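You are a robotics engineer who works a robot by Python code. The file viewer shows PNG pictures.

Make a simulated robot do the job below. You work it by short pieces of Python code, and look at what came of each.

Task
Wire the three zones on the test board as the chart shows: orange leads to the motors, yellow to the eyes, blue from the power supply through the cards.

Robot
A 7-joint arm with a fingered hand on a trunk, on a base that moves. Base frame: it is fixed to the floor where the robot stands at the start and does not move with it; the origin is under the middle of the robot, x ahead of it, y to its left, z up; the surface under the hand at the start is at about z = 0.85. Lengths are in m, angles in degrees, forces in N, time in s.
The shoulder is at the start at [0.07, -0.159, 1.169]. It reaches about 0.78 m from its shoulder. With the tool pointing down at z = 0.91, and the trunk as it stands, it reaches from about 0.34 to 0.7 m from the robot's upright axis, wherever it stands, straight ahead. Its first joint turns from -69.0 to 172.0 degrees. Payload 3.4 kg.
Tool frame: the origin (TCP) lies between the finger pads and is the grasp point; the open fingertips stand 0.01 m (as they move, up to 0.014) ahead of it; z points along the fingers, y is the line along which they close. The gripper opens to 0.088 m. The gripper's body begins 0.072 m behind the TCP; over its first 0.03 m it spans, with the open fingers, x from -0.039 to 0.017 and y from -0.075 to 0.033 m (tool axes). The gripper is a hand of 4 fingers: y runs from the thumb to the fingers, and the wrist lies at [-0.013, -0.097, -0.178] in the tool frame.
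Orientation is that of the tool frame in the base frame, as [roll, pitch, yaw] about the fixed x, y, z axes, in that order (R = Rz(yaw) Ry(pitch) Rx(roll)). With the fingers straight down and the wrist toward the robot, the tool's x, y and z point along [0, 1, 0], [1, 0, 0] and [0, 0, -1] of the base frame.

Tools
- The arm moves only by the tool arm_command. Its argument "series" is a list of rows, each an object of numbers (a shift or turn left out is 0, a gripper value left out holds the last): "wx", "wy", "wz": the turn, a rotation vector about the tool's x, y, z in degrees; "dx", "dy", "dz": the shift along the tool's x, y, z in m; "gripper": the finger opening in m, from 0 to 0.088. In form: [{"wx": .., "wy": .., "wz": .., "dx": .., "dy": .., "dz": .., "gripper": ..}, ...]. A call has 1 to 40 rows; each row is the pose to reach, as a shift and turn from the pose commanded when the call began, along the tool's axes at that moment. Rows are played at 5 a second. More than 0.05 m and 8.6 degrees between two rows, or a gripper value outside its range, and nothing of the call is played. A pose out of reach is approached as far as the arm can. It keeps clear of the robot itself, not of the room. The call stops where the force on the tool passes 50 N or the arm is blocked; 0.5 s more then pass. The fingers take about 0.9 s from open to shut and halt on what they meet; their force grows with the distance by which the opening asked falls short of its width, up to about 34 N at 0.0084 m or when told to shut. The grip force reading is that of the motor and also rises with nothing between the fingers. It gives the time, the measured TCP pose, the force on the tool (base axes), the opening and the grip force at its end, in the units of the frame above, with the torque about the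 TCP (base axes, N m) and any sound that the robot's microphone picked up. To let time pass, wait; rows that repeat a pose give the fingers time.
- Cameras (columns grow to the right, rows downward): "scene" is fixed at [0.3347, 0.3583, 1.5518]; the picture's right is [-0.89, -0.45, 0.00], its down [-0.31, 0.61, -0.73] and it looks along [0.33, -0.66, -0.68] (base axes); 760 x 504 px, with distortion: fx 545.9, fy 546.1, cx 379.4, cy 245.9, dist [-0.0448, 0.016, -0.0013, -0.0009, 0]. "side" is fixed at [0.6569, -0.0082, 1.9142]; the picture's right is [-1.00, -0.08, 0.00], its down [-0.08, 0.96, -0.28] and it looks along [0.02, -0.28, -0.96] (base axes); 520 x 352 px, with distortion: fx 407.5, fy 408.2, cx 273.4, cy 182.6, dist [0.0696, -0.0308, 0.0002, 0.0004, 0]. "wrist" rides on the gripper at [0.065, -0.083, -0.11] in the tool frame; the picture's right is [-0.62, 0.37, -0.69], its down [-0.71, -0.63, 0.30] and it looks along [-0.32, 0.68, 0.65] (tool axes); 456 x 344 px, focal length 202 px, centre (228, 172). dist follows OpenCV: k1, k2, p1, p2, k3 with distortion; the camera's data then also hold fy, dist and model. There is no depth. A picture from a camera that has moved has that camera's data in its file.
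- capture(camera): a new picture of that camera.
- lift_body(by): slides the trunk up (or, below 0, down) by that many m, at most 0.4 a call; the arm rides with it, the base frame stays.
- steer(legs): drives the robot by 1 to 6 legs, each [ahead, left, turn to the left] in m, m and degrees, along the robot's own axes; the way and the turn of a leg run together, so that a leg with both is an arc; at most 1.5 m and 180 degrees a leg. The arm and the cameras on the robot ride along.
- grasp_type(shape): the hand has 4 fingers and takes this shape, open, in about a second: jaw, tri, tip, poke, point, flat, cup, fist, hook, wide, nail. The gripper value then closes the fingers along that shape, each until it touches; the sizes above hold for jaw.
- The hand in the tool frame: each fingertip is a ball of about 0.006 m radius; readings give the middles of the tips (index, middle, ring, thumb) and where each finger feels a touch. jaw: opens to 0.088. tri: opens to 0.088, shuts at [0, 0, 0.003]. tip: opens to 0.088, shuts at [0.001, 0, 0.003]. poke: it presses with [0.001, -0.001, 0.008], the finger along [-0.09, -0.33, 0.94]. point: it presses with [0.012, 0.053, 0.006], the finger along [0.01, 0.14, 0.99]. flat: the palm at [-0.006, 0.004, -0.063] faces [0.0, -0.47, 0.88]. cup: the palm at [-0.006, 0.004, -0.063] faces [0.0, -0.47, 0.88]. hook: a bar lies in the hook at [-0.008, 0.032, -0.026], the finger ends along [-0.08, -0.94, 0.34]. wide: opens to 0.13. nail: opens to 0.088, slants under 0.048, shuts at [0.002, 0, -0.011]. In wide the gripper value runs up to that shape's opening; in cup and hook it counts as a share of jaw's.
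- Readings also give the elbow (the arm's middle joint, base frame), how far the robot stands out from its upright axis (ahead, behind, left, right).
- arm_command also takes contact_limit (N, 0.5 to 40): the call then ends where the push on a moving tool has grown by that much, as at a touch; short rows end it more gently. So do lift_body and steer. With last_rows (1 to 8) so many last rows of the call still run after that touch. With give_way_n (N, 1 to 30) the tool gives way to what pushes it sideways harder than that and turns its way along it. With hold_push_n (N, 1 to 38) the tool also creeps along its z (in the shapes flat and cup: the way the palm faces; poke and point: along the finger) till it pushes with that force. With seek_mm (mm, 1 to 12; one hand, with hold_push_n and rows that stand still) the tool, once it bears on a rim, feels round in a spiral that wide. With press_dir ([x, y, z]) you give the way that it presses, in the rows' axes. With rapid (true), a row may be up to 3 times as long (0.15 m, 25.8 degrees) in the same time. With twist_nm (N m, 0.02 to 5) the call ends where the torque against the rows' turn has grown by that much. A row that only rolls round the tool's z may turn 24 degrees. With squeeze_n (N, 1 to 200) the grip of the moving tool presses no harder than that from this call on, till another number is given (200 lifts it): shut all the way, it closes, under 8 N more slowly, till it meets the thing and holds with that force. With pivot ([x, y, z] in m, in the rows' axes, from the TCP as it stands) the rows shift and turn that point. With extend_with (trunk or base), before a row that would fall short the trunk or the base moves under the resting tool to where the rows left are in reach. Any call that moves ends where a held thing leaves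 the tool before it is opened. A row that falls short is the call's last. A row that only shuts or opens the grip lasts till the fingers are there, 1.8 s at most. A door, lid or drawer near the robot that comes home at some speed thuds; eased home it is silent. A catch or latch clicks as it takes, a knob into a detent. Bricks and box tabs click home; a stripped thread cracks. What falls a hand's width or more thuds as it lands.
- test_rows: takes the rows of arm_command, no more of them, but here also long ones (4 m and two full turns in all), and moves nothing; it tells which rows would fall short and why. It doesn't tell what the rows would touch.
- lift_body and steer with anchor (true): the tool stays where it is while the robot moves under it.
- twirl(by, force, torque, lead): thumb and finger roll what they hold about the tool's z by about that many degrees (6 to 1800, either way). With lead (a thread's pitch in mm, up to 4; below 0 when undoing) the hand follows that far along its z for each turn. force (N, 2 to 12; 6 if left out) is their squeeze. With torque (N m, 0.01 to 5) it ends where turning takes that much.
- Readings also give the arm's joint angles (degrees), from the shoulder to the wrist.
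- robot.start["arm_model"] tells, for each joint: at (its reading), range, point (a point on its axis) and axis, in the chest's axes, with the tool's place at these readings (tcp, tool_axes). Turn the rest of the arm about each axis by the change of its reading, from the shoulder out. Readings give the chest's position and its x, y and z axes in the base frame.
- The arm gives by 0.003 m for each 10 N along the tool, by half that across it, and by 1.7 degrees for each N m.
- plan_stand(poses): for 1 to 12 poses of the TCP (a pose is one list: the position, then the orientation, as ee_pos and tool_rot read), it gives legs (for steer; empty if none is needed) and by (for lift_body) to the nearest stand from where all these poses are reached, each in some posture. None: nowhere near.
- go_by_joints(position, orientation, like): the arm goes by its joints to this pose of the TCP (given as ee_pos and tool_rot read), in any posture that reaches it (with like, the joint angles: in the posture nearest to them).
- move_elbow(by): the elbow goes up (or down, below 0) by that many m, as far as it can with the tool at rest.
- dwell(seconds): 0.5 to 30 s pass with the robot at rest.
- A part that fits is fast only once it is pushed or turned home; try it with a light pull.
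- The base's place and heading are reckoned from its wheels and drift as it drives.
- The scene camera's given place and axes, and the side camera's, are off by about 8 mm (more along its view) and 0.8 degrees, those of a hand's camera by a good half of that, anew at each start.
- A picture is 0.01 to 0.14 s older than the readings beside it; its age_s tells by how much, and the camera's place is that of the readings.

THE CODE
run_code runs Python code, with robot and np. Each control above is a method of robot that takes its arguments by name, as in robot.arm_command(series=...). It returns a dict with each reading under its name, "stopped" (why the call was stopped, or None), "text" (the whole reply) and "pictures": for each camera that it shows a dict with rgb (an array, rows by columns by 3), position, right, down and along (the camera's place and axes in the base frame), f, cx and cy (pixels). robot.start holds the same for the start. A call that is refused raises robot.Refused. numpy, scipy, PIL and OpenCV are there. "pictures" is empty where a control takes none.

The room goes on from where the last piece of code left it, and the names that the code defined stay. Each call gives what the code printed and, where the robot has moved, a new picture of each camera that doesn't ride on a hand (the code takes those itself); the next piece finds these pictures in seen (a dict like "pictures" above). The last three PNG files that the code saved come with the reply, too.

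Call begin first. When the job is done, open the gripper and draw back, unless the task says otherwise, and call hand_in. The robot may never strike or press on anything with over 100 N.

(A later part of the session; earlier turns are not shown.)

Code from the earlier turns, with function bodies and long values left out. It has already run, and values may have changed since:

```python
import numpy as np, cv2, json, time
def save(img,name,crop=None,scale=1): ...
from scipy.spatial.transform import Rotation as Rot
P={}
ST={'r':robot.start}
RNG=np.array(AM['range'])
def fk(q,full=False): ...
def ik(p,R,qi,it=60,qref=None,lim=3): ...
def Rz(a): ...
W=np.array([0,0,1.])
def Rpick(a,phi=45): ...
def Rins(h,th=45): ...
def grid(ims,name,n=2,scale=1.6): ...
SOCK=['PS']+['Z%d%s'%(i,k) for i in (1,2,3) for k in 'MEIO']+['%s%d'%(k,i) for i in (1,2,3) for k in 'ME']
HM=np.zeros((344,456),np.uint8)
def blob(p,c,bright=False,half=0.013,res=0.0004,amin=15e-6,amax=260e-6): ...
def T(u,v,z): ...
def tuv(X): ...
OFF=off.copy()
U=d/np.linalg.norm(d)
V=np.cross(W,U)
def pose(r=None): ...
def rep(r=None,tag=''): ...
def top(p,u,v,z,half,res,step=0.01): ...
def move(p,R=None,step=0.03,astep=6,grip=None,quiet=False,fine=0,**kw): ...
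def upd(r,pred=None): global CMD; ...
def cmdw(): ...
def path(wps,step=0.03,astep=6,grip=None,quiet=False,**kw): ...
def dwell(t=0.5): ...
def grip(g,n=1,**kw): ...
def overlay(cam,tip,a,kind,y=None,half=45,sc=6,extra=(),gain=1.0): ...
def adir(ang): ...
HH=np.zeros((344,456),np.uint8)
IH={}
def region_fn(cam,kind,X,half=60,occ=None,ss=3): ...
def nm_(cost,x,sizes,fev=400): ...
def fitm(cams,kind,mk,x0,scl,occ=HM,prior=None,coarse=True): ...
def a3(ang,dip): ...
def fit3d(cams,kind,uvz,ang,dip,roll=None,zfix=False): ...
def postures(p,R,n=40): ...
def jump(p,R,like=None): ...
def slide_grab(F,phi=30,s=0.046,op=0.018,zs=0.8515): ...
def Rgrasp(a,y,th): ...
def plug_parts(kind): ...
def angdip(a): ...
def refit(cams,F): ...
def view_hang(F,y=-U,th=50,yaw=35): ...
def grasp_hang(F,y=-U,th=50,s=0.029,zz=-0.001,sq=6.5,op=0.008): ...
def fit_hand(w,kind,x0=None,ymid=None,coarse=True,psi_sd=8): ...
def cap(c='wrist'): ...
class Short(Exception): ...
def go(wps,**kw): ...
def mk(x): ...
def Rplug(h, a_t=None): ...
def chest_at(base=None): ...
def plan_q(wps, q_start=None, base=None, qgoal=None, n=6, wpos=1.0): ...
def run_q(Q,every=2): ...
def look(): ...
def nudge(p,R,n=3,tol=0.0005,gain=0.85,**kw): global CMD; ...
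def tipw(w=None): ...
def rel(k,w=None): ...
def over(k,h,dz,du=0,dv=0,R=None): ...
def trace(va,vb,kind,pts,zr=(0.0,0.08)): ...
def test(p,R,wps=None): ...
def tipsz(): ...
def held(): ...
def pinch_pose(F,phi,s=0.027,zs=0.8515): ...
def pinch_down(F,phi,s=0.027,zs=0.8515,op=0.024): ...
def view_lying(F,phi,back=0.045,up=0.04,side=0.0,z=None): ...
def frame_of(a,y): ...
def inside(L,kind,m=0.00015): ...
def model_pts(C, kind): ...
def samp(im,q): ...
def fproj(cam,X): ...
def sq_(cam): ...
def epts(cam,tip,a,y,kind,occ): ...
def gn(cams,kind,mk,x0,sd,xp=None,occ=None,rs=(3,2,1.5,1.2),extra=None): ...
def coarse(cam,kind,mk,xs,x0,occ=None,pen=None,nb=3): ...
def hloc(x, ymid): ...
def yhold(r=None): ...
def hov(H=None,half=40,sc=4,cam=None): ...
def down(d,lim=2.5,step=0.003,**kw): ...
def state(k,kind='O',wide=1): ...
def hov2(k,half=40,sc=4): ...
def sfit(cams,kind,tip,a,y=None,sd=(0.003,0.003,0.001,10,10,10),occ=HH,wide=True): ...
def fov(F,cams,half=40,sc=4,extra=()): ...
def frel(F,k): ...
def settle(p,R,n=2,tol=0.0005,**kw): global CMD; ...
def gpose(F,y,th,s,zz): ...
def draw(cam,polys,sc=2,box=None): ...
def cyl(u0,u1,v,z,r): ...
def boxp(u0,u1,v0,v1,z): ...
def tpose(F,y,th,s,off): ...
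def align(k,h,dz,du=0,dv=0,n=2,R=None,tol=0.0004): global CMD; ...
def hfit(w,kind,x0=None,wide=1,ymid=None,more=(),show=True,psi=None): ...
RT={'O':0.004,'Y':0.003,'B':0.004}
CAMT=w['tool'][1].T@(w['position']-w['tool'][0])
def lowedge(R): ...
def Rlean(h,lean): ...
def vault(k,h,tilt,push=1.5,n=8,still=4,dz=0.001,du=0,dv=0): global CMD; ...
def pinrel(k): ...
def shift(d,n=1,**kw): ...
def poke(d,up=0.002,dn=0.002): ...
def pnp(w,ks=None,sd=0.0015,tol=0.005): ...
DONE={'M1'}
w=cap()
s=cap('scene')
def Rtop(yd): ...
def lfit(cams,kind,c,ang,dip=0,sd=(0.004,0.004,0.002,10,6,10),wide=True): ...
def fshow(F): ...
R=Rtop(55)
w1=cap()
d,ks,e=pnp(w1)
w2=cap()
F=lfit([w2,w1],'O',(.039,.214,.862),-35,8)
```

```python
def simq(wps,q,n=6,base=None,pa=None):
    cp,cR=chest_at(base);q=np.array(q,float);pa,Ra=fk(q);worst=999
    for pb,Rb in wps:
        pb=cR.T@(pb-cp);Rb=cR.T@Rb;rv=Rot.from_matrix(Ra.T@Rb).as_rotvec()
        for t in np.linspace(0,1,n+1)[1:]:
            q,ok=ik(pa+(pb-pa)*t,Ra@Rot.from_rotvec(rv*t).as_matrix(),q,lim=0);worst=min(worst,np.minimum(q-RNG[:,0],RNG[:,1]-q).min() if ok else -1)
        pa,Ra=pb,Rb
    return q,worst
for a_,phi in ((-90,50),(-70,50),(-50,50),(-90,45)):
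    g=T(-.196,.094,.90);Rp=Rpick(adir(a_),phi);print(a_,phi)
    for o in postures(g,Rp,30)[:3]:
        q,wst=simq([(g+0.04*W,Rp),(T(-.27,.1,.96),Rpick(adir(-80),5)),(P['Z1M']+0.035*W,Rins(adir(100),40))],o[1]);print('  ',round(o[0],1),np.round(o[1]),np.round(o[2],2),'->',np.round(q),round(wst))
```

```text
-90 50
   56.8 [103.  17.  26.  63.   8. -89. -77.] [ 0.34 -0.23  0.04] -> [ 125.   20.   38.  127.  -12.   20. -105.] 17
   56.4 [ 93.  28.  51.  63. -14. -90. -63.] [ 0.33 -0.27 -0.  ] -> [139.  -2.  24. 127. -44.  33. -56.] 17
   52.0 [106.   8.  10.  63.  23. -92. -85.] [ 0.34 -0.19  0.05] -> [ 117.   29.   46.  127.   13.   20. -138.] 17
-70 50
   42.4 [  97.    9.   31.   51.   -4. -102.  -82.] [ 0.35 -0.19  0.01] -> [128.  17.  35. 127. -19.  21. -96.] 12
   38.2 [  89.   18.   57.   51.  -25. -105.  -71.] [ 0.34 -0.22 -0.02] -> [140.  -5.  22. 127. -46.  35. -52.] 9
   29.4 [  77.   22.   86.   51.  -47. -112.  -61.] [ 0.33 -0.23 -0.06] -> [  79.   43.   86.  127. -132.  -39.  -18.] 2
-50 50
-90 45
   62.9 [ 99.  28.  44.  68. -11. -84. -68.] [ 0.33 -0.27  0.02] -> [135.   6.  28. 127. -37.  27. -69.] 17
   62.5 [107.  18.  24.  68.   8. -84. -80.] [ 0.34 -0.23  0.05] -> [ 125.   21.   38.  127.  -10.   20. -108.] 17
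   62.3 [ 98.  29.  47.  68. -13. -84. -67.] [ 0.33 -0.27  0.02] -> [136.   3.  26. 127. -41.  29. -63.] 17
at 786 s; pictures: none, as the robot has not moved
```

```python
def tri_pick(F,rev=True,s=0.025,op=0.02,sq=7,lim=3):
    an=angdip(F['a'])[0];R=Rtop(an+(90 if rev else -90));g=F['tip']-F['a']*s
    go([(g+0.025*W,R)],quiet=True,grip=op);settle(g+0.025*W,R,n=1,tol=0.001)
    r=move(g-0.002*W,R,step=0.005,contact_limit=lim,quiet=True);print('down',tipsz(),r.get('touch'),r['contact_force'])
    r=grip(0.005,2,squeeze_n=sq);rep(r);return R
R=tri_pick(F)
if held():
    p,R=cmdw()
    r=path([(p+0.03*W-0.003*U,R),(T(.015,.195,.93),R),(T(-.05,.13,.945),Rtop(35)),(T(-.196,.085,.92),Rtop(0))],step=0.025,quiet=True);rep(r)
    w=cap();save(w['rgb'],'w.png',scale=2)
```

```text
down [array([0.0434, 0.2296, 0.8585]), array([0.035 , 0.1978, 0.859 ])] [None, None, None, [0.0029, -0.0189, 0.0093]] [-0.3, 0.8, 2.4]
 t 791.4 uvz [0.0399 0.214  0.8609] Fuvw [-0.1 -0.4  2.5] w 0.009 gf 6.1 q [127  20  -6  98  38  13 -39]   {'mean force': [0.46, 0.61, 2.85], 'touch': [[0.0067, 0.0057, 0.0007], [-0.0064, 0.0062, 0.0011], None, [0.0013, -0.0096, 0.0037]]}
 t 795.8 uvz [-0.1985  0.0838  0.9206] Fuvw [ 0.1  0.3 -0.2] w 0.0086 gf 6.8 q [137  -6  30 112 124  64 -22]   {'touch': [[0.0073, 0.0061, 0.0023], [-0.0071, 0.0059, 0.002], None, [-0.0003, -0.0071, 0.0025]]}
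at 796 s; pictures: scene, side, w.png
```

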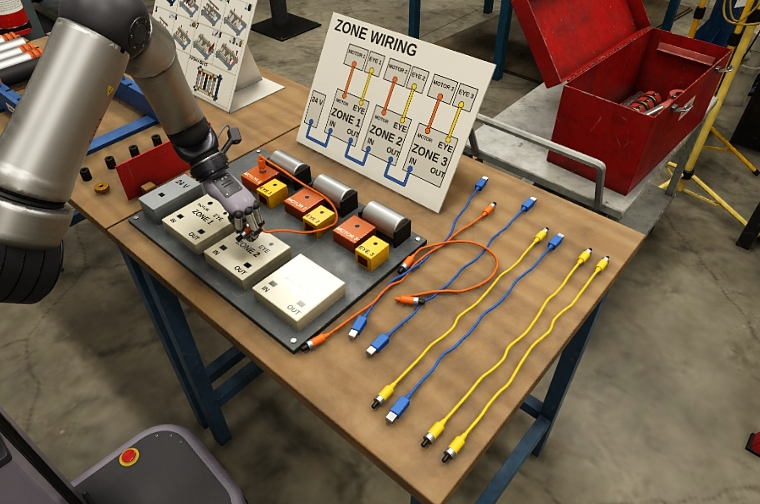

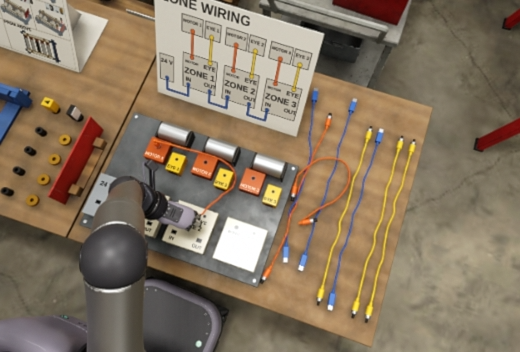

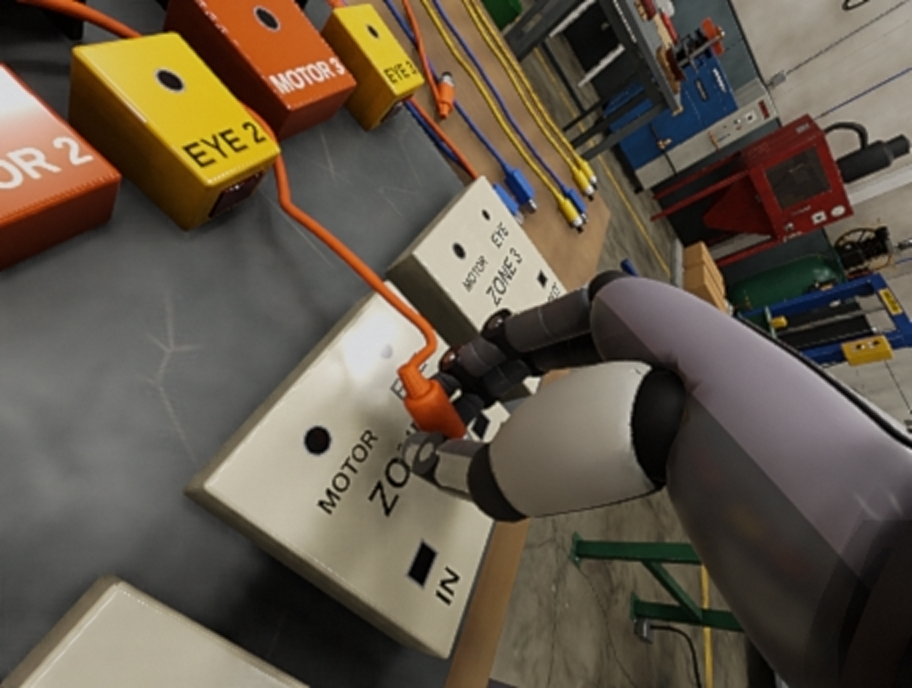

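```python
R=Rtop(10)
wps=[(T(-.17,.12,1.02),Rtop(25)),(T(-.19,.08,1.17),Rtop(25)),(T(-.22,-.04,1.10),Rtop(25))]
print(test(None,None,wps))
r=go(wps,step=0.03,quiet=True);rep(r);s1=cap('scene')
save(s1['rgb'][60:380,120:520],'a.png',scale=2)
```

```text
every row is in reach
 t 799.9 uvz [-0.218  -0.038   1.0987] Fuvw [ 0.6 -1.1 -0.5] w 0.0086 gf 7.0 q [157  26  68 136 125  95 -30]   {'touch': [[0.0074, 0.0059, 0.0007], [-0.0073, 0.0066, 0.0018], None, [0.0001, -0.0076, 0.0016]]}
at 800 s; pictures: scene, side, a.png
```

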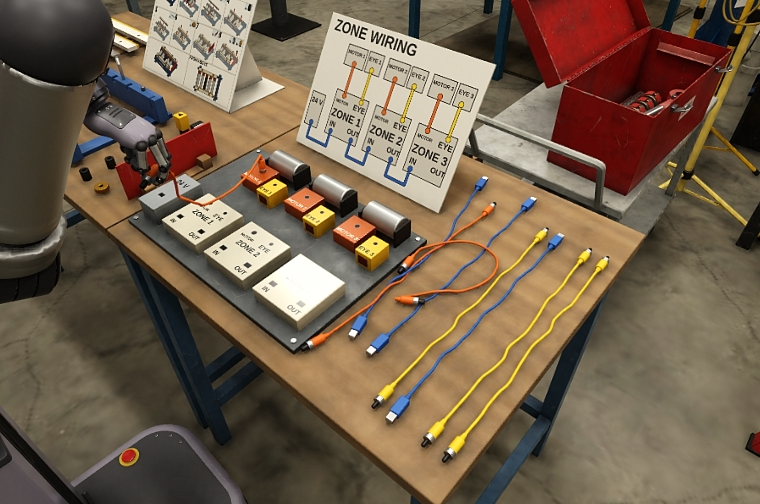

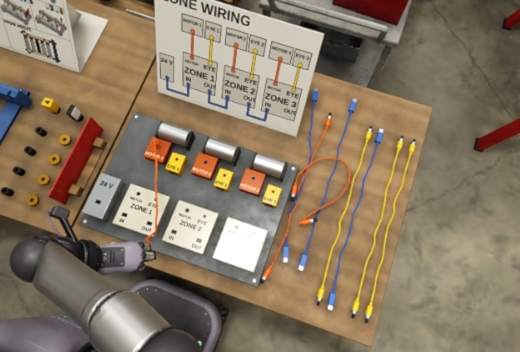

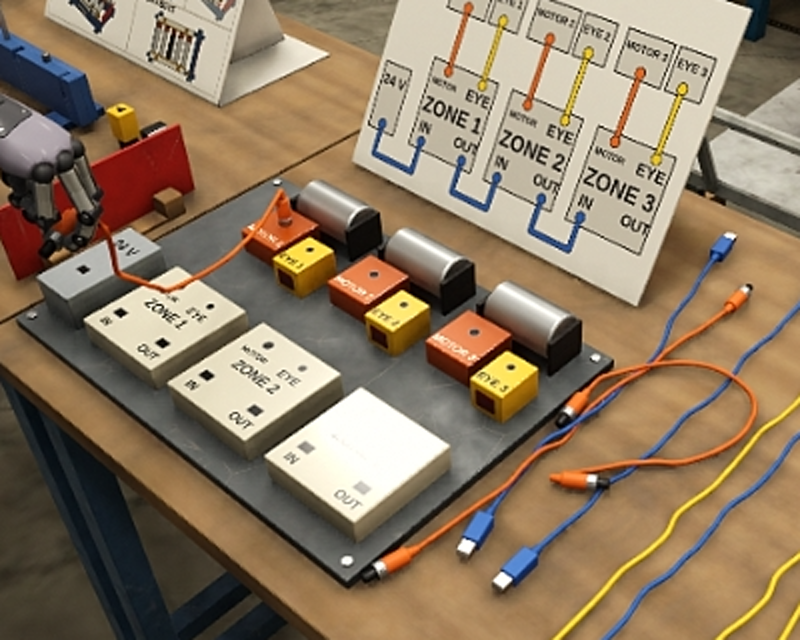

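```python
def tri_put(u,v,z,yd):
    R=Rtop(yd);go([(T(u,v,z+0.02),R)],quiet=True,step=0.025)
    r=move(T(u,v,z+0.004),R,step=0.005,contact_limit=2,quiet=True);grip(0.022,2);p,R=cmdw();move(p+0.04*W,R,quiet=True,step=0.015)
go([(T(-.15,-.0,.99),Rtop(25)),(T(-.11,.06,.93),Rtop(20))],step=0.03,quiet=True)
tri_put(-.196,.080,.8912,0)
upd(robot.grasp_type(shape='tip'));grip(0.024,1)
Rp=Rpick(adir(-90),50);g=T(-.196,.089,.90)
wps=[(T(-.2,.1,.98),Rtop(90)),(T(-.2,.12,.97),Rtop(175)),(g+0.035*W+0.035*V,Rp)]
print(test(None,None,wps));print(simq(wps,ST['r']['joint angles']));rep()
```

```text
Traceback (most recent call last):
  File "code131", line 4, in <module>
    go([(T(-.15,-.0,.99),Rtop(25)),(T(-.11,.06,.93),Rtop(20))],step=0.03,quiet=True)
    ~~^^^^^^^^^^^^^^^^^^^^^^^^^^^^^^^^^^^^^^^^^^^^^^^^^^^^^^^^^^^^^^^^^^^^^^^^^^^^^^
  File "code52", line 18, in go
    if not t.startswith('every'): raise Short(t)
                                  ^^^^^^^^^^^^^^
Short: would fall short: row 3 (row 3: joint 4 at its end (1 is at the shoulder); short by 0.036 m and 0.0 degrees; another posture of the arm reaches the last pose; with extend_with the robot looks for a place from which the rows are in reach)
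at 800 s; pictures: scene, side
```

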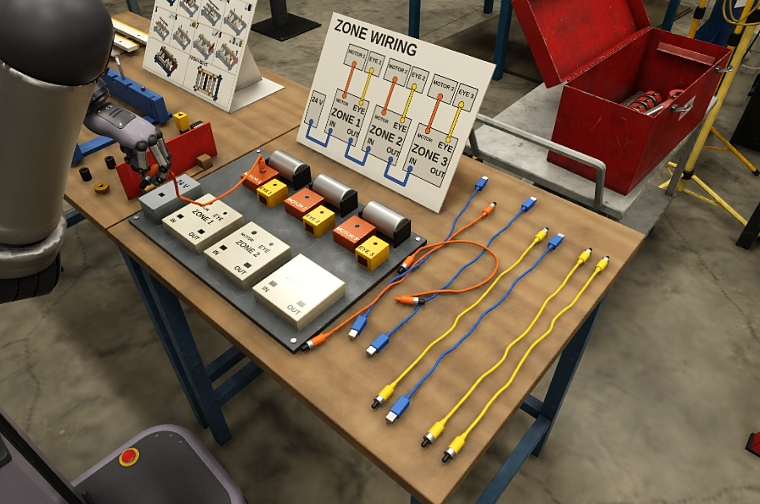

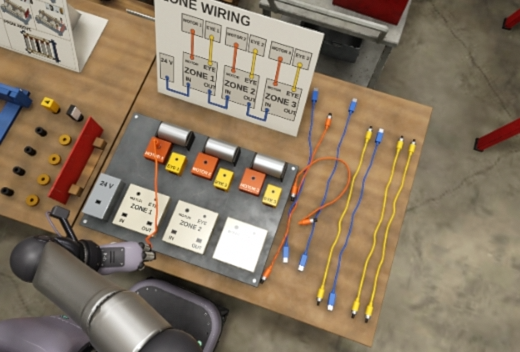

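```python
go([(T(-.15,.05,1.05),Rtop(25)),(T(-.10,.08,.94),Rtop(20))],step=0.03,quiet=True)
tri_put(-.196,.080,.8912,0)
upd(robot.grasp_type(shape='tip'));grip(0.024,1)
Rp=Rpick(adir(-90),50);g=T(-.196,.089,.90)
wps=[(T(-.2,.1,.98),Rtop(90)),(T(-.2,.12,.97),Rtop(175)),(g+0.035*W+0.035*V,Rp)]
print(test(None,None,wps));print(simq(wps,ST['r']['joint angles']));rep()
```

```text
every row is in reach
(array([ 105.4251,   -2.0906,   -6.8774,   53.1774,   40.4549, -103.9181,  -87.987 ]), -1)
 t 810.7 uvz [-0.1974  0.078   0.9443] Fuvw [ 0.5  0.5 -0.2] w 0.023 gf 0.1 q [124  17  50 114 105  90 -12]   {'mean force': [-0.06, -0.11, -0.08]}
at 811 s; pictures: scene, side
```

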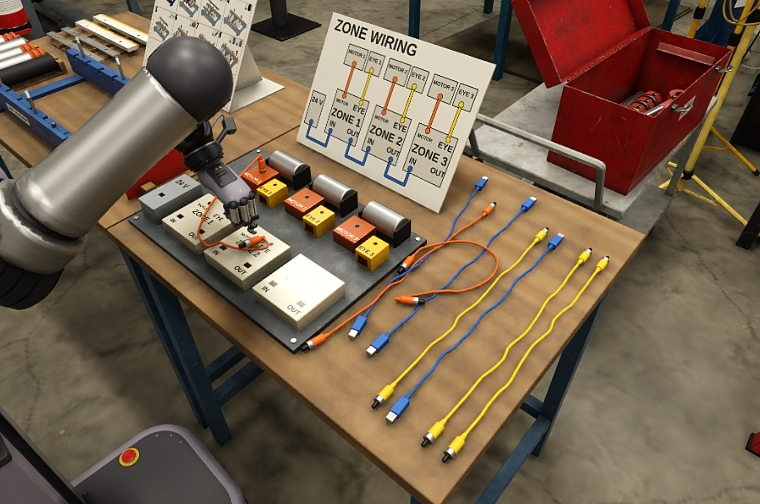

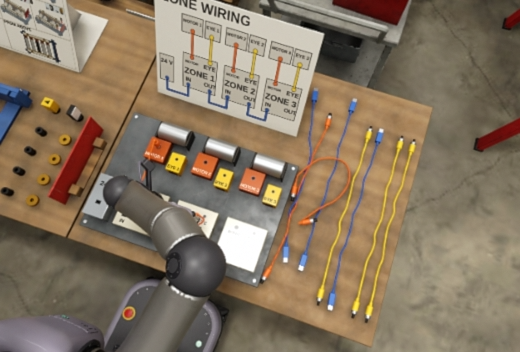

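```python
go([(T(-.2,.1,1.0),Rtop(30)),(T(-.2,.1,1.0),Rtop(100)),(T(-.2,.11,.98),Rtop(175))],quiet=True);dwell(0.5);w1=cap();rep()
d,ks,e=pnp(w1);print(np.array([U,V,W])@d,ks)
s=cap('scene');save(top(s,-.26,.12,.895,0.16,0.0004,0.02),'s.png');save(w1['rgb'],'w.png',scale=2)
F=lfit([w1,s],'O',(-.196,.08,.8985),-90,0);save(fov(F,[w1,s]),'a.png',scale=1.4)
```

```text
t 818.6 uvz [-0.198   0.1112  0.98  ] Fuvw [0.4 1.1 0.5] w 0.0221 gf 0.0 q [ 148   16    7  110   30  -43 -113]   {'mean force': [-0.38, -0.05, -0.13]}
[-0.     -0.0008  0.0005] ['Z1E', 'Z1O', 'Z2M', 'Z2E', 'Z2O', 'E2']
O centre [-0.1941  0.0855  0.8994] ang/dip [-99.1  -4.4] y [-0.99  0.16 -0.01] sc 401 sg [0.4 0.2 0.8 0.8 1.5 0.1]
at 819 s; pictures: scene, side, s.png, w.png, a.png
```

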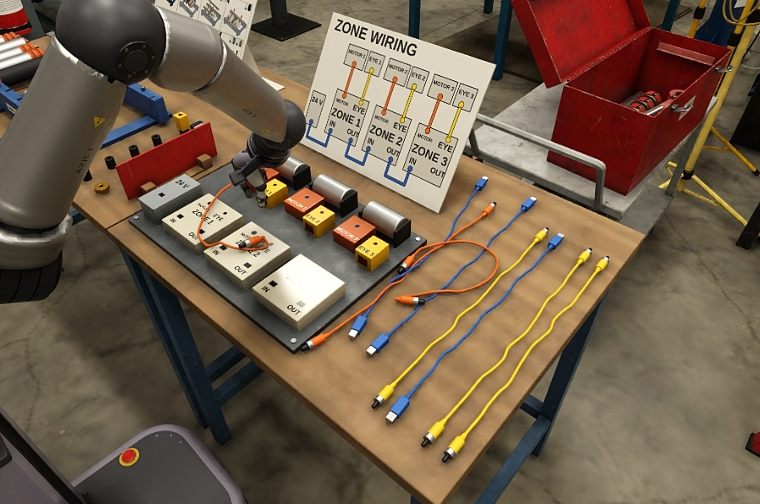

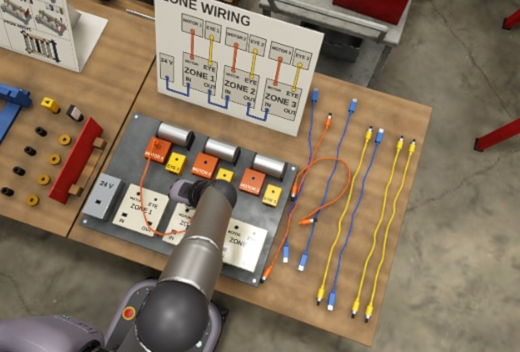

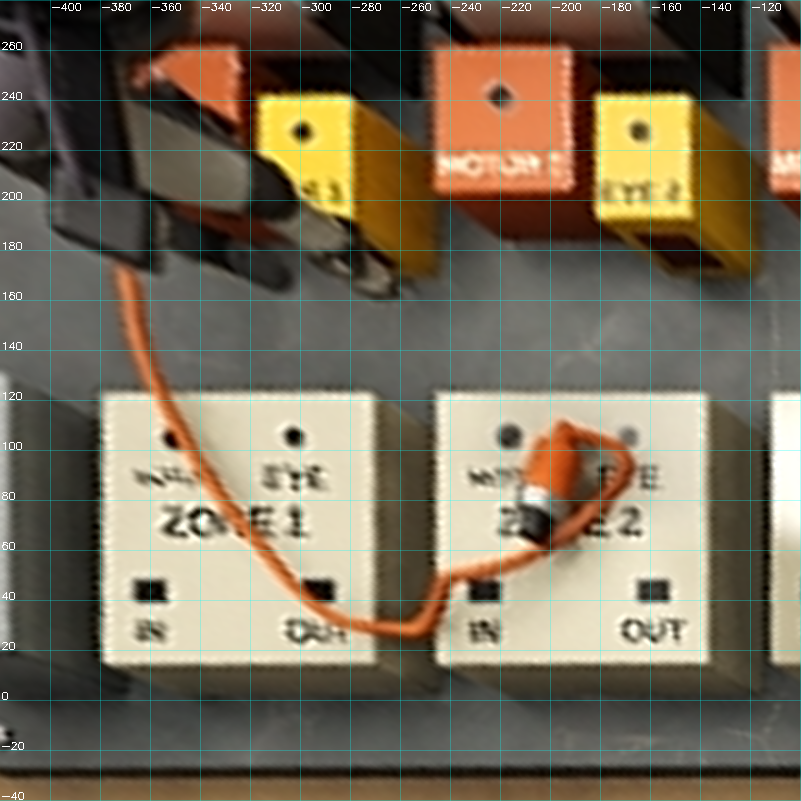

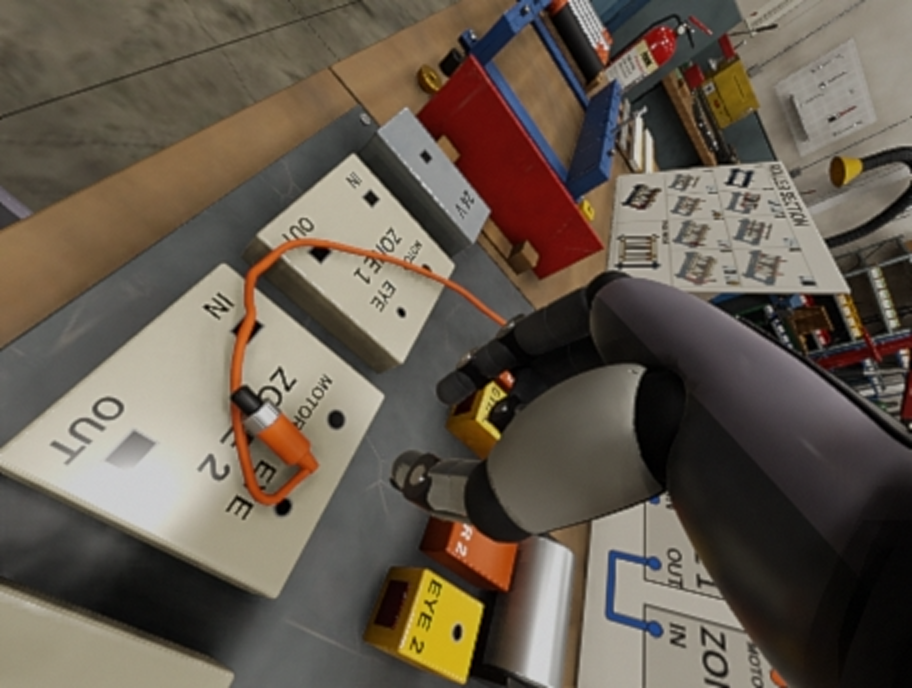

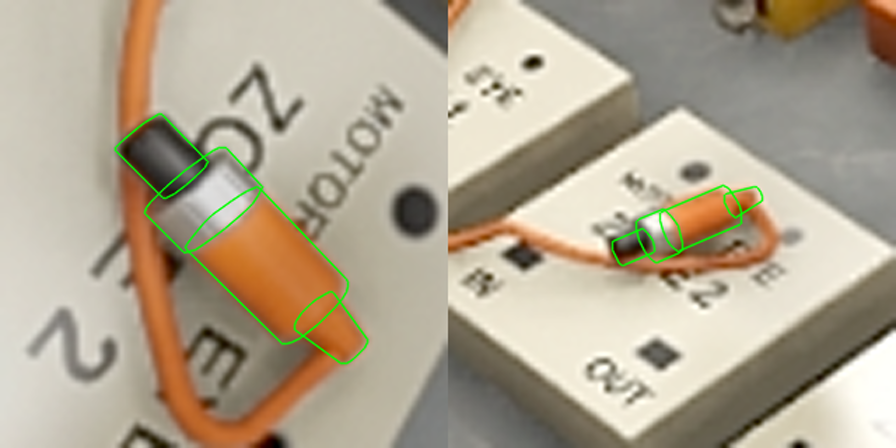

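```python
upd(robot.grasp_type(shape='tri'));grip(0.02,1)
R=tri_pick(F,rev=False,s=0.027,op=0.019)
if held():
    p,R=cmdw()
    wps=[(p+0.035*W,R),(T(-.12,.12,.95),Rtop(190)),(T(-.0,.135,.95),Rtop(215)),(T(-.03,.10,.93),Rtop(195))]
    r=go(wps,step=0.025,quiet=True);rep(r)
    tri_put(-.061,.075,.8912,180)
    s=cap('scene');save(top(s,-.2,.12,.895,0.22,0.0005,0.05),'s.png')
```

```text
down [array([-0.2091,  0.0816,  0.9005]), array([-0.1779,  0.0844,  0.9022])] None [0.2, 0.2, 0.2]
 t 827.8 uvz [-0.1934  0.0868  0.9028] Fuvw [0.4 0.2 0.9] w 0.0097 gf 6.8 q [ 139   22    9  116   33  -27 -122]   {'mean force': [-0.47, -0.22, 0.95], 'touch': [[0.0066, 0.007, 0.0023], [-0.0071, 0.0056, 0.0039], None, [-0.0007, -0.0082, 0.0032]]}
 t 831.4 uvz [-0.0292  0.0989  0.9316] Fuvw [-0.6 -0.5  0.2] w 0.0092 gf 7.0 q [ 137   30   -5   91   11  -66 -136]   {'touch': [[0.007, 0.0059, 0.0016], [-0.0066, 0.006, 0.0052], None, [0.0012, -0.0085, 0.0025]]}
at 836 s; pictures: scene, side, s.png
```

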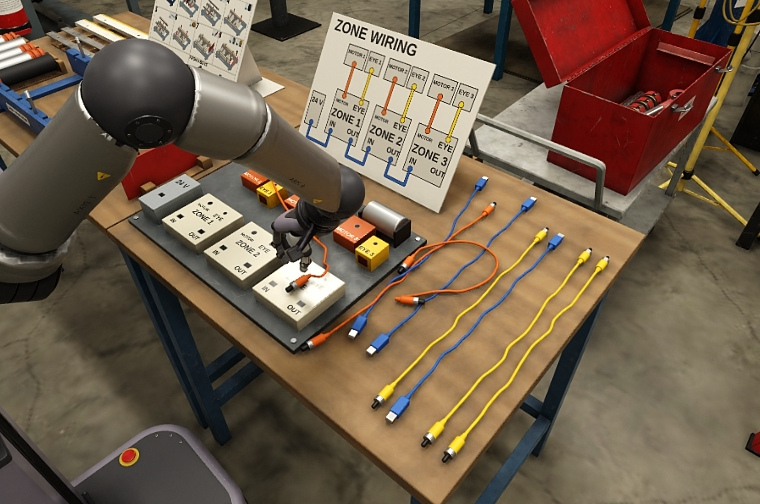

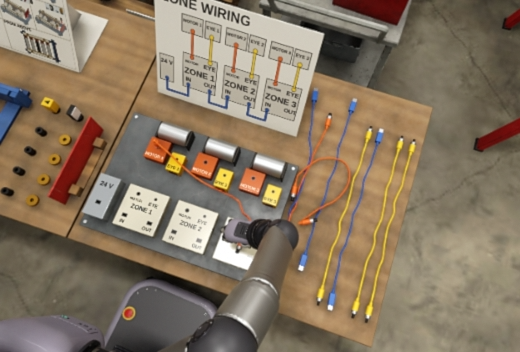

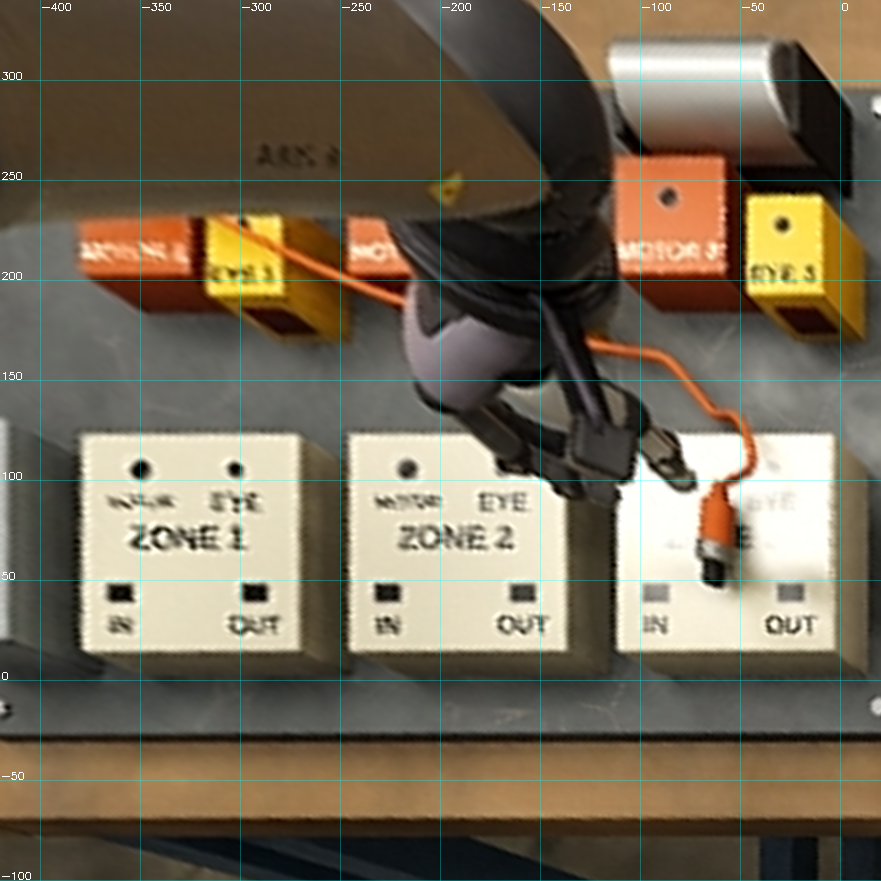

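```python
UVW=np.array([U,V,W])
def mm(d): return np.round(UVW@d*1e3,1)
def hfit(w,kind,x0=None,wide=1,ymid=None,more=(),show=True,psi=None,sdpsi=None,sds=0.004):
    p,R=w['tool'];tt=np.array(w['tips']);ymid=(tt[0,1]+tt[3,1])/2 if ymid is None else ymid
    x0=np.array(IH['h'] if x0 is None else x0,float);ps=IH.get('psi0',0) if psi is None else psi;x0[3]=ps;sdpsi=sdpsi or IH.get('sdpsi',1.5)
    def mk(x): t,a,y=hloc(x,ymid);return p+R@t,R@a,R@y
    cs=[x0]
    if wide:
        xs=[x0+[ds,do,dt,0,0,0] for dt in (np.arange(-15,22,3.) if wide==1 else np.arange(-36,40,3.)) for do in(-.0015,0,.0015) for ds in((-.002,0,.002) if wide==1 else np.arange(-.008,.0081,.002))]
        cs=cs+coarse(w,kind,mk,xs,x0,HH,nb=2 if wide==1 else 5)
    res=[gn([w,*more],kind,mk,c,[sds,0.0012,30,sdpsi,0.0004,8 if kind=='B' else 0.1],xp=[x0[0],x0[1],x0[2],ps,0,x0[5]],occ=HH,rs=(2.5,1.7,1.3)) for c in cs]
    x,sc,sg=max(res,key=lambda t:t[1]);t,a,y=hloc(x,ymid);IH.update(h=x,tip=t,a=a,y=y,kind=kind,sc=sc,w=w)
    if show: print('hand',np.round(x*[1e3,1e3,1,1,1e3,1],1),'sc %.0f'%sc)
    return dict(IH)
EST={}
def holes(w,skip=None):
    ob=[]
    for k in SOCK:
        if k in DONE: continue
        d=P[k]-w['position'];n=np.linalg.norm(d)
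        if n>0.3 or -d[2]/n<0.17: continue
        if skip is not None and skip(k): continue
        b=blob(w,P[k],half=0.016,res=0.0005)
        if not b or np.linalg.norm(b['X']-P[k])>0.0035/max(-d[2]/n,0.3): continue
        ar={'M':61e-6,'E':38e-6}.get(k[-1] if k[0]=='Z' else k[0],112e-6)
        if 0.65*ar<b['area']<1.75*ar: ob.append((k,b['uv']))
    return ob
def fuse(w,plug=False,chain=True):
    p,R=w['tool'];skip=None
    if plug:
        ax=fproj(w,p+(IH['tip']-np.linspace(0,0.05,26)[:,None]*IH['a'])@R.T);rr=np.where(np.arange(26)<5,6.,10.5)
        def skip(k):
            t=np.linspace(0,6.28,16)[:,None];q=fproj(w,P[k]+(0.0065 if k[-1] in'IOS' else 0.005)*(np.cos(t)*U+np.sin(t)*V))
            return (np.linalg.norm(q[:,None]-ax[None],axis=2)-rr).min()<-3.0 and (np.linalg.norm(q[:,None]-ax[None],axis=2)-rr)[:,1:].min()<0.5
    ob=holes(w,skip);I0=np.eye(3)/0.0012**2;b0=np.zeros(3)
    if chain and 'p' in EST:
        Ip=np.linalg.inv(EST['C']+np.eye(3)*0.0007**2);dp=EST['p']-p
        if np.linalg.norm(dp)<0.005: I0=I0+Ip;b0=Ip@dp
    A=np.zeros((6,6));A[:3,:3]=I0;A[3:,3:]=np.eye(3)/0.0015**2;b=np.r_[b0,0,0,0];x=np.linalg.solve(A,b);At=A
    if ob:
        X=np.array([P[k] for k,_ in ob]);uv=np.array([q for _,q in ob]);q0=fproj(w,X);h=1e-4;E=np.eye(3)
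        J=np.stack([(fproj(w,X-h*e)-q0)/h for e in E]+[(fproj(w,X-h*np.cross(e,X-w['position']))-q0)/h for e in E],-1)
        for it in range(4):
            e=np.linalg.norm(uv-q0-J@x,axis=1);wt=1/(1+(e/(2.0,1.0,0.7,0.7)[it])**2)/0.3**2
            At=A+np.einsum('n,nia,nib->ab',wt,J,J);x=np.linalg.solve(At,b+np.einsum('n,nia,ni->a',wt,J,uv-q0))
    o=dict(w);Q=Rot.from_rotvec(x[3:]).as_matrix();o['position']=w['position']+x[:3]
    for n in('right','down','along'): o[n]=Q@w[n]
    o['tool']=(o['position']+Q@(p-w['position']),Q@R);o['ks']=[k for k,_ in ob];o['d']=x[:3]
    EST.update(p=o['tool'][0].copy(),C=np.linalg.inv(At)[:3,:3]);return o
HEARD=[]
def note(r):
    if r.get('heard'): HEARD.append((r['time_s'],r['heard']));print('   HEARD',r['heard'])
    return r
def shift(d,n=1,**kw):
    dd=pose()[1].T@d;r=note(upd(robot.arm_command(series=[dict(dx=dd[0]*(i+1)/n,dy=dd[1]*(i+1)/n,dz=dd[2]*(i+1)/n) for i in range(n)],**kw)))
    if 'p' in EST:
        if r['stopped'] or abs(r['contact_force'][2])>1.5: EST['p']=EST['p']+d*[1,1,0];EST['p'][2]=pose()[0][2];EST['C']=EST['C']+np.outer(W,W)*0.002**2
        else: EST['p']=EST['p']+d
    return r
def Fm_(): return UVW@Rz(np.degrees(OFF[3]))@np.array(ST['r']['mean force'])
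IMS=[]
def meas(k,tag='',wide=0,chain=True,sds=0.0007):
    note(dwell(0.5));w=fuse(cap(),True,chain);hfit(w,IH['kind'],wide=wide,show=False,sds=sds);t,a=tipw(w);IMS.append(dict(IH,k=k,tag=tag))
    print(' %-5s'%tag,'tip',mm(t-P[k]),'lean',np.round(-np.degrees(UVW[:2]@a),0),'h',np.round(IH['h']*[1e3,1e3,1,1,1e3,1],1)[[0,1,2,3,5]],'sc%.0f'%IH['sc'],'F',np.round(Fm_(),1),'gf',ST['r']['gripper_force'],len(w['ks']),'K' if k in w['ks'] else '');return t-P[k]
def showims(name='a.png',last=8):
    ims=[]
    for H in IMS[-last:]:
        p,R=H['w']['tool'];im=overlay(H['w'],p+R@H['tip'],R@H['a'],H['kind'],R@H['y'],half=40,sc=4,gain=1.5,extra=[P[H['k']]]);cv2.putText(im,H['tag'],(4,16),0,0.6,(255,255,255),2);ims.append(im)
    if ims: grid(ims,name,min(4,len(ims)),1)
def zlow(k):
    p,R=IH['w']['tool'];a=R@IH['a'];t=p+R@IH['tip']
    if IH['kind']=='B':
        Fm=frame_of(a,R@IH['y']);return t[2]-abs(Fm[1,2])*0.00585-abs(Fm[2,2])*0.004-P[k][2]
    return t[2]-RT[IH['kind']]*np.sqrt(max(0,1-a[2]**2))-P[k][2]
def touchcal(k,gain=0.85):
    w=IH['w'];ps=IH['h'][3];x=IH['h'].copy();zs=[]
    for d in(-2,2): hfit(w,IH['kind'],x,wide=0,show=False,psi=ps+d,sdpsi=0.15,sds=0.001);zs.append(zlow(k))
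    sl=(zs[1]-zs[0])/4;z0=np.mean(zs);dp=np.clip(-gain*z0*sl/(sl*sl+(0.0003/4)**2),-6,6)
    IH['psi0']=ps+dp;IH['sdpsi']=0.3;hfit(w,IH['kind'],x,wide=0,show=False,sds=0.001)
    print('   touch z %.1f slope %.2f -> psi %.1f'%(z0*1e3,sl*1e3,IH['psi0']),'tip',mm(tipw(w)[0]-P[k]));return tipw(w)[0]-P[k]
class Lost(Exception): pass
def chk():
    if not held(): raise Lost('pinch lost')
def find_hole(k,h,lean=4,maxtilt=56,side=1,tries=5,touchoff=True):
    th=IH['h'][2];R=Rlean(h,max(lean,th-maxtilt));d=R@(IH['tip']-CAMT);d[2]=0;d/=np.linalg.norm(d);sv=np.cross(d,W)*side
    o=sv*(0.0135 if IH['kind']=='B' else 0.0105) if touchoff else 0*sv
    r=go([(P[k]+o+0.008*W-R@IH['tip'],R)],quiet=True,step=0.015);chk();e=meas(k,'hover',1,False,0.002)
    if touchoff:
        shift(o+0.003*W-e);note(dwell(0.5))
        for i in range(3):
            r=shift(-0.005*W,5,contact_limit=1.0);chk();e=meas(k,'touch',1)
            if Fm_()[2]>0.55 or zlow(k)<-0.0015: break
        e=touchcal(k);shift(0.0035*W);e=e+0.003*W
    for t in range(tries):
        aim=d*(0,0.0005,-0.0012,0.0015,-0.002,0.002)[t%6]+0.0025*W
        shift(aim-e)
        for i in range(3):
            e=meas(k,'over');chk()
            if np.linalg.norm((aim-e)[:2])<0.0009 or i==2: break
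            shift((aim-e)*0.9)
        r=shift(-(e[2]+0.006)*W+(aim-e)*[.7,.7,0],8,contact_limit=2.5);chk();e=meas(k,'poke')
        if e[2]>-0.0016 and np.linalg.norm(e[:2])<0.0016 and Fm_()[2]<3: shift(-0.0015*W-0.5*pinv(k)*[1,1,0]);chk();e=meas(k,'more')
        if e[2]<-0.0014 and np.linalg.norm(e[:2])<0.0025: return True
        if Fm_()[2]>0.6 and np.linalg.norm(e[:2])>0.0014: e=touchcal(k,0.5)
        shift((0.0035+0.0005*Fm_()[2])*W);e=e+0.003*W
    return False
def pinv(k):
    p,R=IH['w']['tool'];return p+R@(IH['tip']-IH['a']*IH['h'][0])-P[k]
def push_home(k,sq=15,fmax=24):
    n0=len(HEARD);hard=False
    for i in range(14):
        e=tipw(IH['w'])[0]-P[k]
        if not hard and (e[2]<-0.003 or Fm_()[2]>4.5): note(grip(0.002,1,squeeze_n=sq));hard=True
        lat=np.clip(-0.5*pinv(k)*[1,1,0],-0.002,0.002);shift(-(0.003 if hard else 0.0015)*W+lat,2);meas(k,'push',sds=0.002)
        if any('snap' in str(h_[1]) or 'click' in str(h_[1]) for h_ in HEARD[n0:]): DONE.add(k);return True
        if Fm_()[2]>fmax or not held() or IH['h'][0]<0.016: break
    return False
def let_go(k,pull=True,back=0.035):
    f=Fm_()[2];shift(W*min(f*0.00045,0.006),2);note(grip(0.02,1));note(dwell(0.5))
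    if pull:
        note(grip(0.005,2,squeeze_n=5));r=shift(0.005*W,5,contact_limit=2.0);note(dwell(0.5));print('   pull',np.round(Fm_(),1));note(grip(0.022,2))
    p,R=pose();shift(-back*R[:,2],4);note(dwell(0.5));w=fuse(cap(),chain=False)
    F=sfit([w],IH['kind'],P[k]-0.01*W,-W,U,sd=(0.0004,0.0004,0.002,1,1,3),occ=HM);frel(F,k);return fov(F,[w])
def flat_pick(F,phi,zs,s=0.033,op=0.022,press=5,sq=7):
    g,R=pinch_pose(F,phi,s,zs);go([(g+0.015*W,R)],quiet=True,grip=op);dwell(0.5);w=fuse(cap(),chain=False)
    F=sfit([w],F['kind'],F['tip'],F['a'],F['y'],sd=(0.0015,0.0015,0.0005,3,2,3),occ=HM,wide=False);fshow(F);im=fov(F,[w])
    g2,R2=pinch_pose(F,phi,s,zs);p=w['tool'][0];shift((g2-p)*[1,1,0]-0.008*W,2)
    r=shift(-0.014*W,7,contact_limit=2.5)
    r=upd(robot.arm_command(series=[dict(dz=0)]*3,hold_push_n=press,press_dir=[float(t) for t in R.T@-W]));w=fuse(cap(),chain=False);p,Rm=w['tool']
    tz=[(p+Rm@np.array(r['fingertips'][i]))[2]-zs for i in(0,3)];print('tips above surface',np.round(np.array(tz)*1e3,1),'touch',r.get('touch'),r['contact_force'],'lateral %.1f'%((F['c']-p)@Rm[:,1]*1e3))
    if max(tz)>0.0078: return None,im
    r=grip(0.005,2,squeeze_n=sq);a=Rm.T@F['a'];IH.update(psi0=np.degrees(np.arcsin(a[1])),sdpsi=1.5)
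    hfit(cap(),F['kind'],[s,0.001,np.degrees(np.arctan2(a[0],a[2])),0,0,0],wide=1);return F,im
upd(robot.grasp_type(shape='tip'));grip(0.022,1)
Rp=Rpick(adir(-92),48);g=T(-.061,.083,.90)
go([(g+0.035*W+0.02*V,Rp)],quiet=True);dwell(0.5);w=fuse(cap(),chain=False);print(mm(w['d']),w['ks']);rep()
F=lfit([w],'O',(-.061,.074,.8982),-92,0,sd=(0.004,0.004,0.0005,10,2,1));save(fov(F,[w,cap('scene')]),'a.png',scale=1.4)
g,Rp=pinch_pose(F,48,0.033,.8912)
CW=[(g+0.025*W,Rp),(T(-.15,.09,.945),Rpick(adir(-88),15)),(T(-.26,.10,.96),Rins(adir(97),22)),(P['Z1M']+0.06*W,Rins(adir(100),42))]
print(test(None,None,[(g,Rp)]+CW+[(P['Z1M']+0.02*W,Rins(adir(100),52))]))
```

```text
[-1.1 -0.8 -1. ] ['Z2M', 'Z2O', 'Z3M', 'Z3I', 'Z3O']
 t 842.0 uvz [-0.0598  0.1046  0.9363] Fuvw [ 0.2 -0.9  0.4] w 0.0242 gf 0.1 q [ 106   18   -1   52   21 -106  -94]   {'mean force': [-0.17, -0.23, -0.34]}
O centre [-0.06    0.0726  0.8987] ang/dip [-93.5   1.1] y [-1.    0.06  0.  ] sc 164 sg [0.4 0.5 0.5 1.1 1.4 0.1]
every row is in reach
at 842 s; pictures: scene, side, a.png
```

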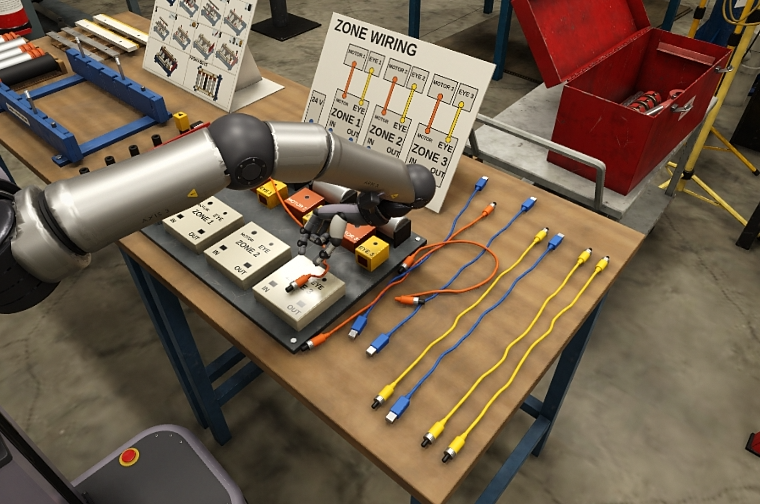

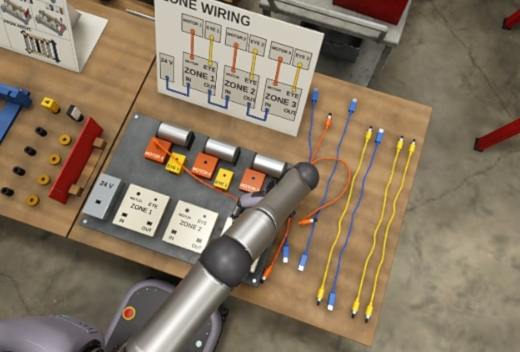

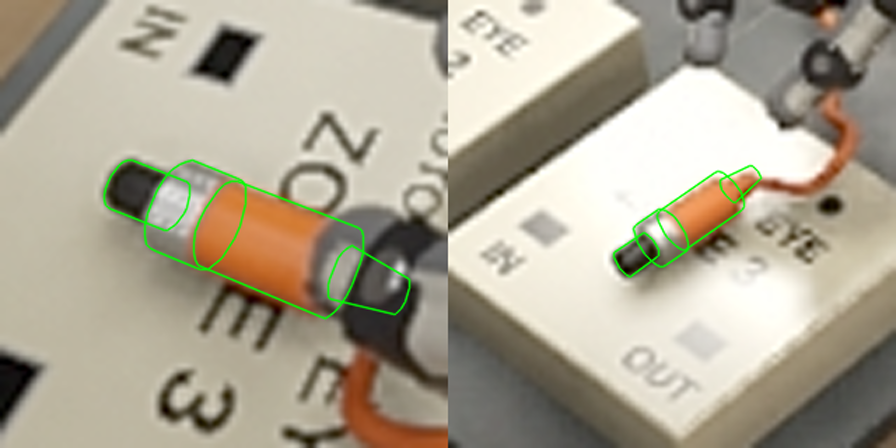

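```python
IMS=[];F1,im=flat_pick(F,48,.8912)
ok=False
if F1 is not None and held():
  try:
    go(CW[:1],quiet=True);hfit(cap(),'O');chk()
    go(CW[1:],quiet=True,step=0.035,astep=8);hfit(cap(),'O');chk()
    ok=find_hole('Z1M',100);print('found',ok)
    if ok: ok=push_home('Z1M');print('home',ok)
  except (Lost,Short) as e: print('EXC',e)
showims(last=12);rep()
```

```text
O centre [-0.0595  0.0724  0.8987] ang/dip [-94.7   1.3] y [-1.    0.08  0.  ] sc 180 sg [0.4 0.4 0.5 0.9 1.3 0.1]
tips above surface [5.7 7.5] touch [[-0.0036, 0.0145, 0.0091], None, None, [-0.004, -0.0155, 0.0094]] [0.8, 0.7, 4.4] lateral 1.2
hand [33.3  1.9 40.3  1.4  0.2  0. ] sc 172
hand [32.4  1.6 36.9  0.6  0.   0. ] sc 206
hand [32.6  1.6 44.6  0.6  0.1  0. ] sc 165
 hover tip [6.9 7.9 5.3] lean [-1.  5.] h [33.5  0.7 45.3  0.2  0. ] sc167 F [-0.   0.4  0.4] gf 3.0 5 K
 touch tip [7.1 8.8 1.5] lean [-2.  4.] h [33.4  0.3 44.9 -0.4  0. ] sc170 F [-0.3 -0.1  0.5] gf 3.4 5 K
 touch tip [6.6 9.2 1.3] lean [-2.  2.] h [33.2  0.4 43.1 -0.6  0. ] sc161 F [-0.   0.3  1.3] gf 2.9 5 K
   touch z 1.2 slope -0.08 -> psi 5.4 tip [ 2.5 13.6  0.8]
 over  tip [0.7 0.2 1.8] lean [ 5. -4.] h [34.4  0.5 36.   5.3  0. ] sc146 F [-0.2 -0.3  0.4] gf 3.1 3 
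 poke  tip [ 0.3  0.5 -0.1] lean [ 6. -6.] h [34.2  0.3 33.9  5.3  0. ] sc141 F [-0.   0.5  0.5] gf 3.0 3 
 more  tip [-3.5  4.8 -0.7] lean [ 6. -9.] h [34.1 -0.2 30.3  5.4  0. ] sc131 F [-0.2  0.2  3.4] gf 6.9 3 
   touch z -1.5 slope -0.13 -> psi 1.1 tip [-0.4  1.5 -0.6]
 over  tip [ 1.7 -3.2  4.2] lean [0. 1.] h [32.9  0.2 41.3  1.1  0. ] sc141 F [-0.   0.  -0.3] gf 3.4 3 
 over  tip [ 0.7 -0.7  2.9] lean [0. 1.] h [32.8  0.5 41.2  1.1  0. ] sc136 F [ 0.1 -0.   0. ] gf 2.6 3 
 over  tip [-0.8  0.8  3. ] lean [0. 1.] h [32.7  0.5 41.2  1.1  0. ] sc140 F [ 0.2  0.  -0.3] gf 3.6 3 
 poke  tip [-0.7  1.  -0.1] lean [0. 0.] h [32.6 -0.  40.6  1.1  0. ] sc145 F [-0.4  0.1  1.2] gf 3.1 3 
 more  tip [-1.9  2.4 -0.7] lean [ 1. -2.] h [32.6 -0.6 38.8  1.1  0. ] sc157 F [-0.6  0.4  2.9] gf 4.6 3 
   touch z -1.0 slope -0.17 -> psi -1.4 tip [-0.3  0.6 -0.5]
 over  tip [ 2.4 -5.6  2.8] lean [-4. 10.] h [33.2 -0.8 51.6 -1.4  0. ] sc179 F [-0.3  0.3 -0.3] gf 0.5 3 
 over  tip [ 0.9 -1.4  1.9] lean [-4. 11.] h [33.4 -0.9 52.3 -1.4  0. ] sc169 F [ 0.5 -0.1 -0.1] gf 0.1 3 
 poke  tip [ 0.8 -1.4 -0.9] lean [-4. 12.] h [32.4 -1.  53.7 -1.3  0. ] sc180 F [-0.1  0.2  1.2] gf 1.1 3 
   touch z -1.6 slope -0.00 -> psi -1.8 tip [ 1.2 -1.8 -0.7]
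 over  tip [-1.5  1.7  3.1] lean [-4. 12.] h [32.8 -0.8 53.  -1.7  0. ] sc174 F [ 0.4 -0.2 -0.1] gf 0.5 3 
 poke  tip [-0.7 -0.7  2.8] lean [-5. 15.] h [31.3 -1.2 56.9 -1.8  0. ] sc166 F [ 0.2 -0.5 -0. ] gf 0.7 3 
 more  tip [ 0.5 -5.4  2.1] lean [-5. 15.] h [31.2 -1.  57.  -1.8  0. ] sc176 F [-0.1 -0.3 -0.2] gf 0.8 3 
 over  tip [ 1.8 -0.2  2.5] lean [-5. 15.] h [31.2 -1.  56.8 -1.7  0. ] sc161 F [-0.1 -0.3 -0.4] gf 0.3 3 
 over  tip [ 1.  -1.1  3.1] lean [-5. 15.] h [31.1 -1.  56.9 -1.7  0. ] sc162 F [-0.1 -0.  -0.1] gf 0.7 3 
 poke  tip [ 0.9 -2.2 -1.1] lean [-5. 17.] h [30.4 -1.1 58.6 -1.7  0. ] sc182 F [ 0.2 -0.   0.3] gf 0.3 3 
found False
 t 888.8 uvz [-0.3537  0.1129  0.9245] Fuvw [0.1 0.1 0.3] w 0.0048 gf 1.1 q [ 118   28   46  126   12   20 -137]   {'touch': [[0.0001, 0.0081, 0.0039], None, None, [-0.0013, -0.0055, 0.0033]]}
at 889 s; pictures: scene, side, a.png
```

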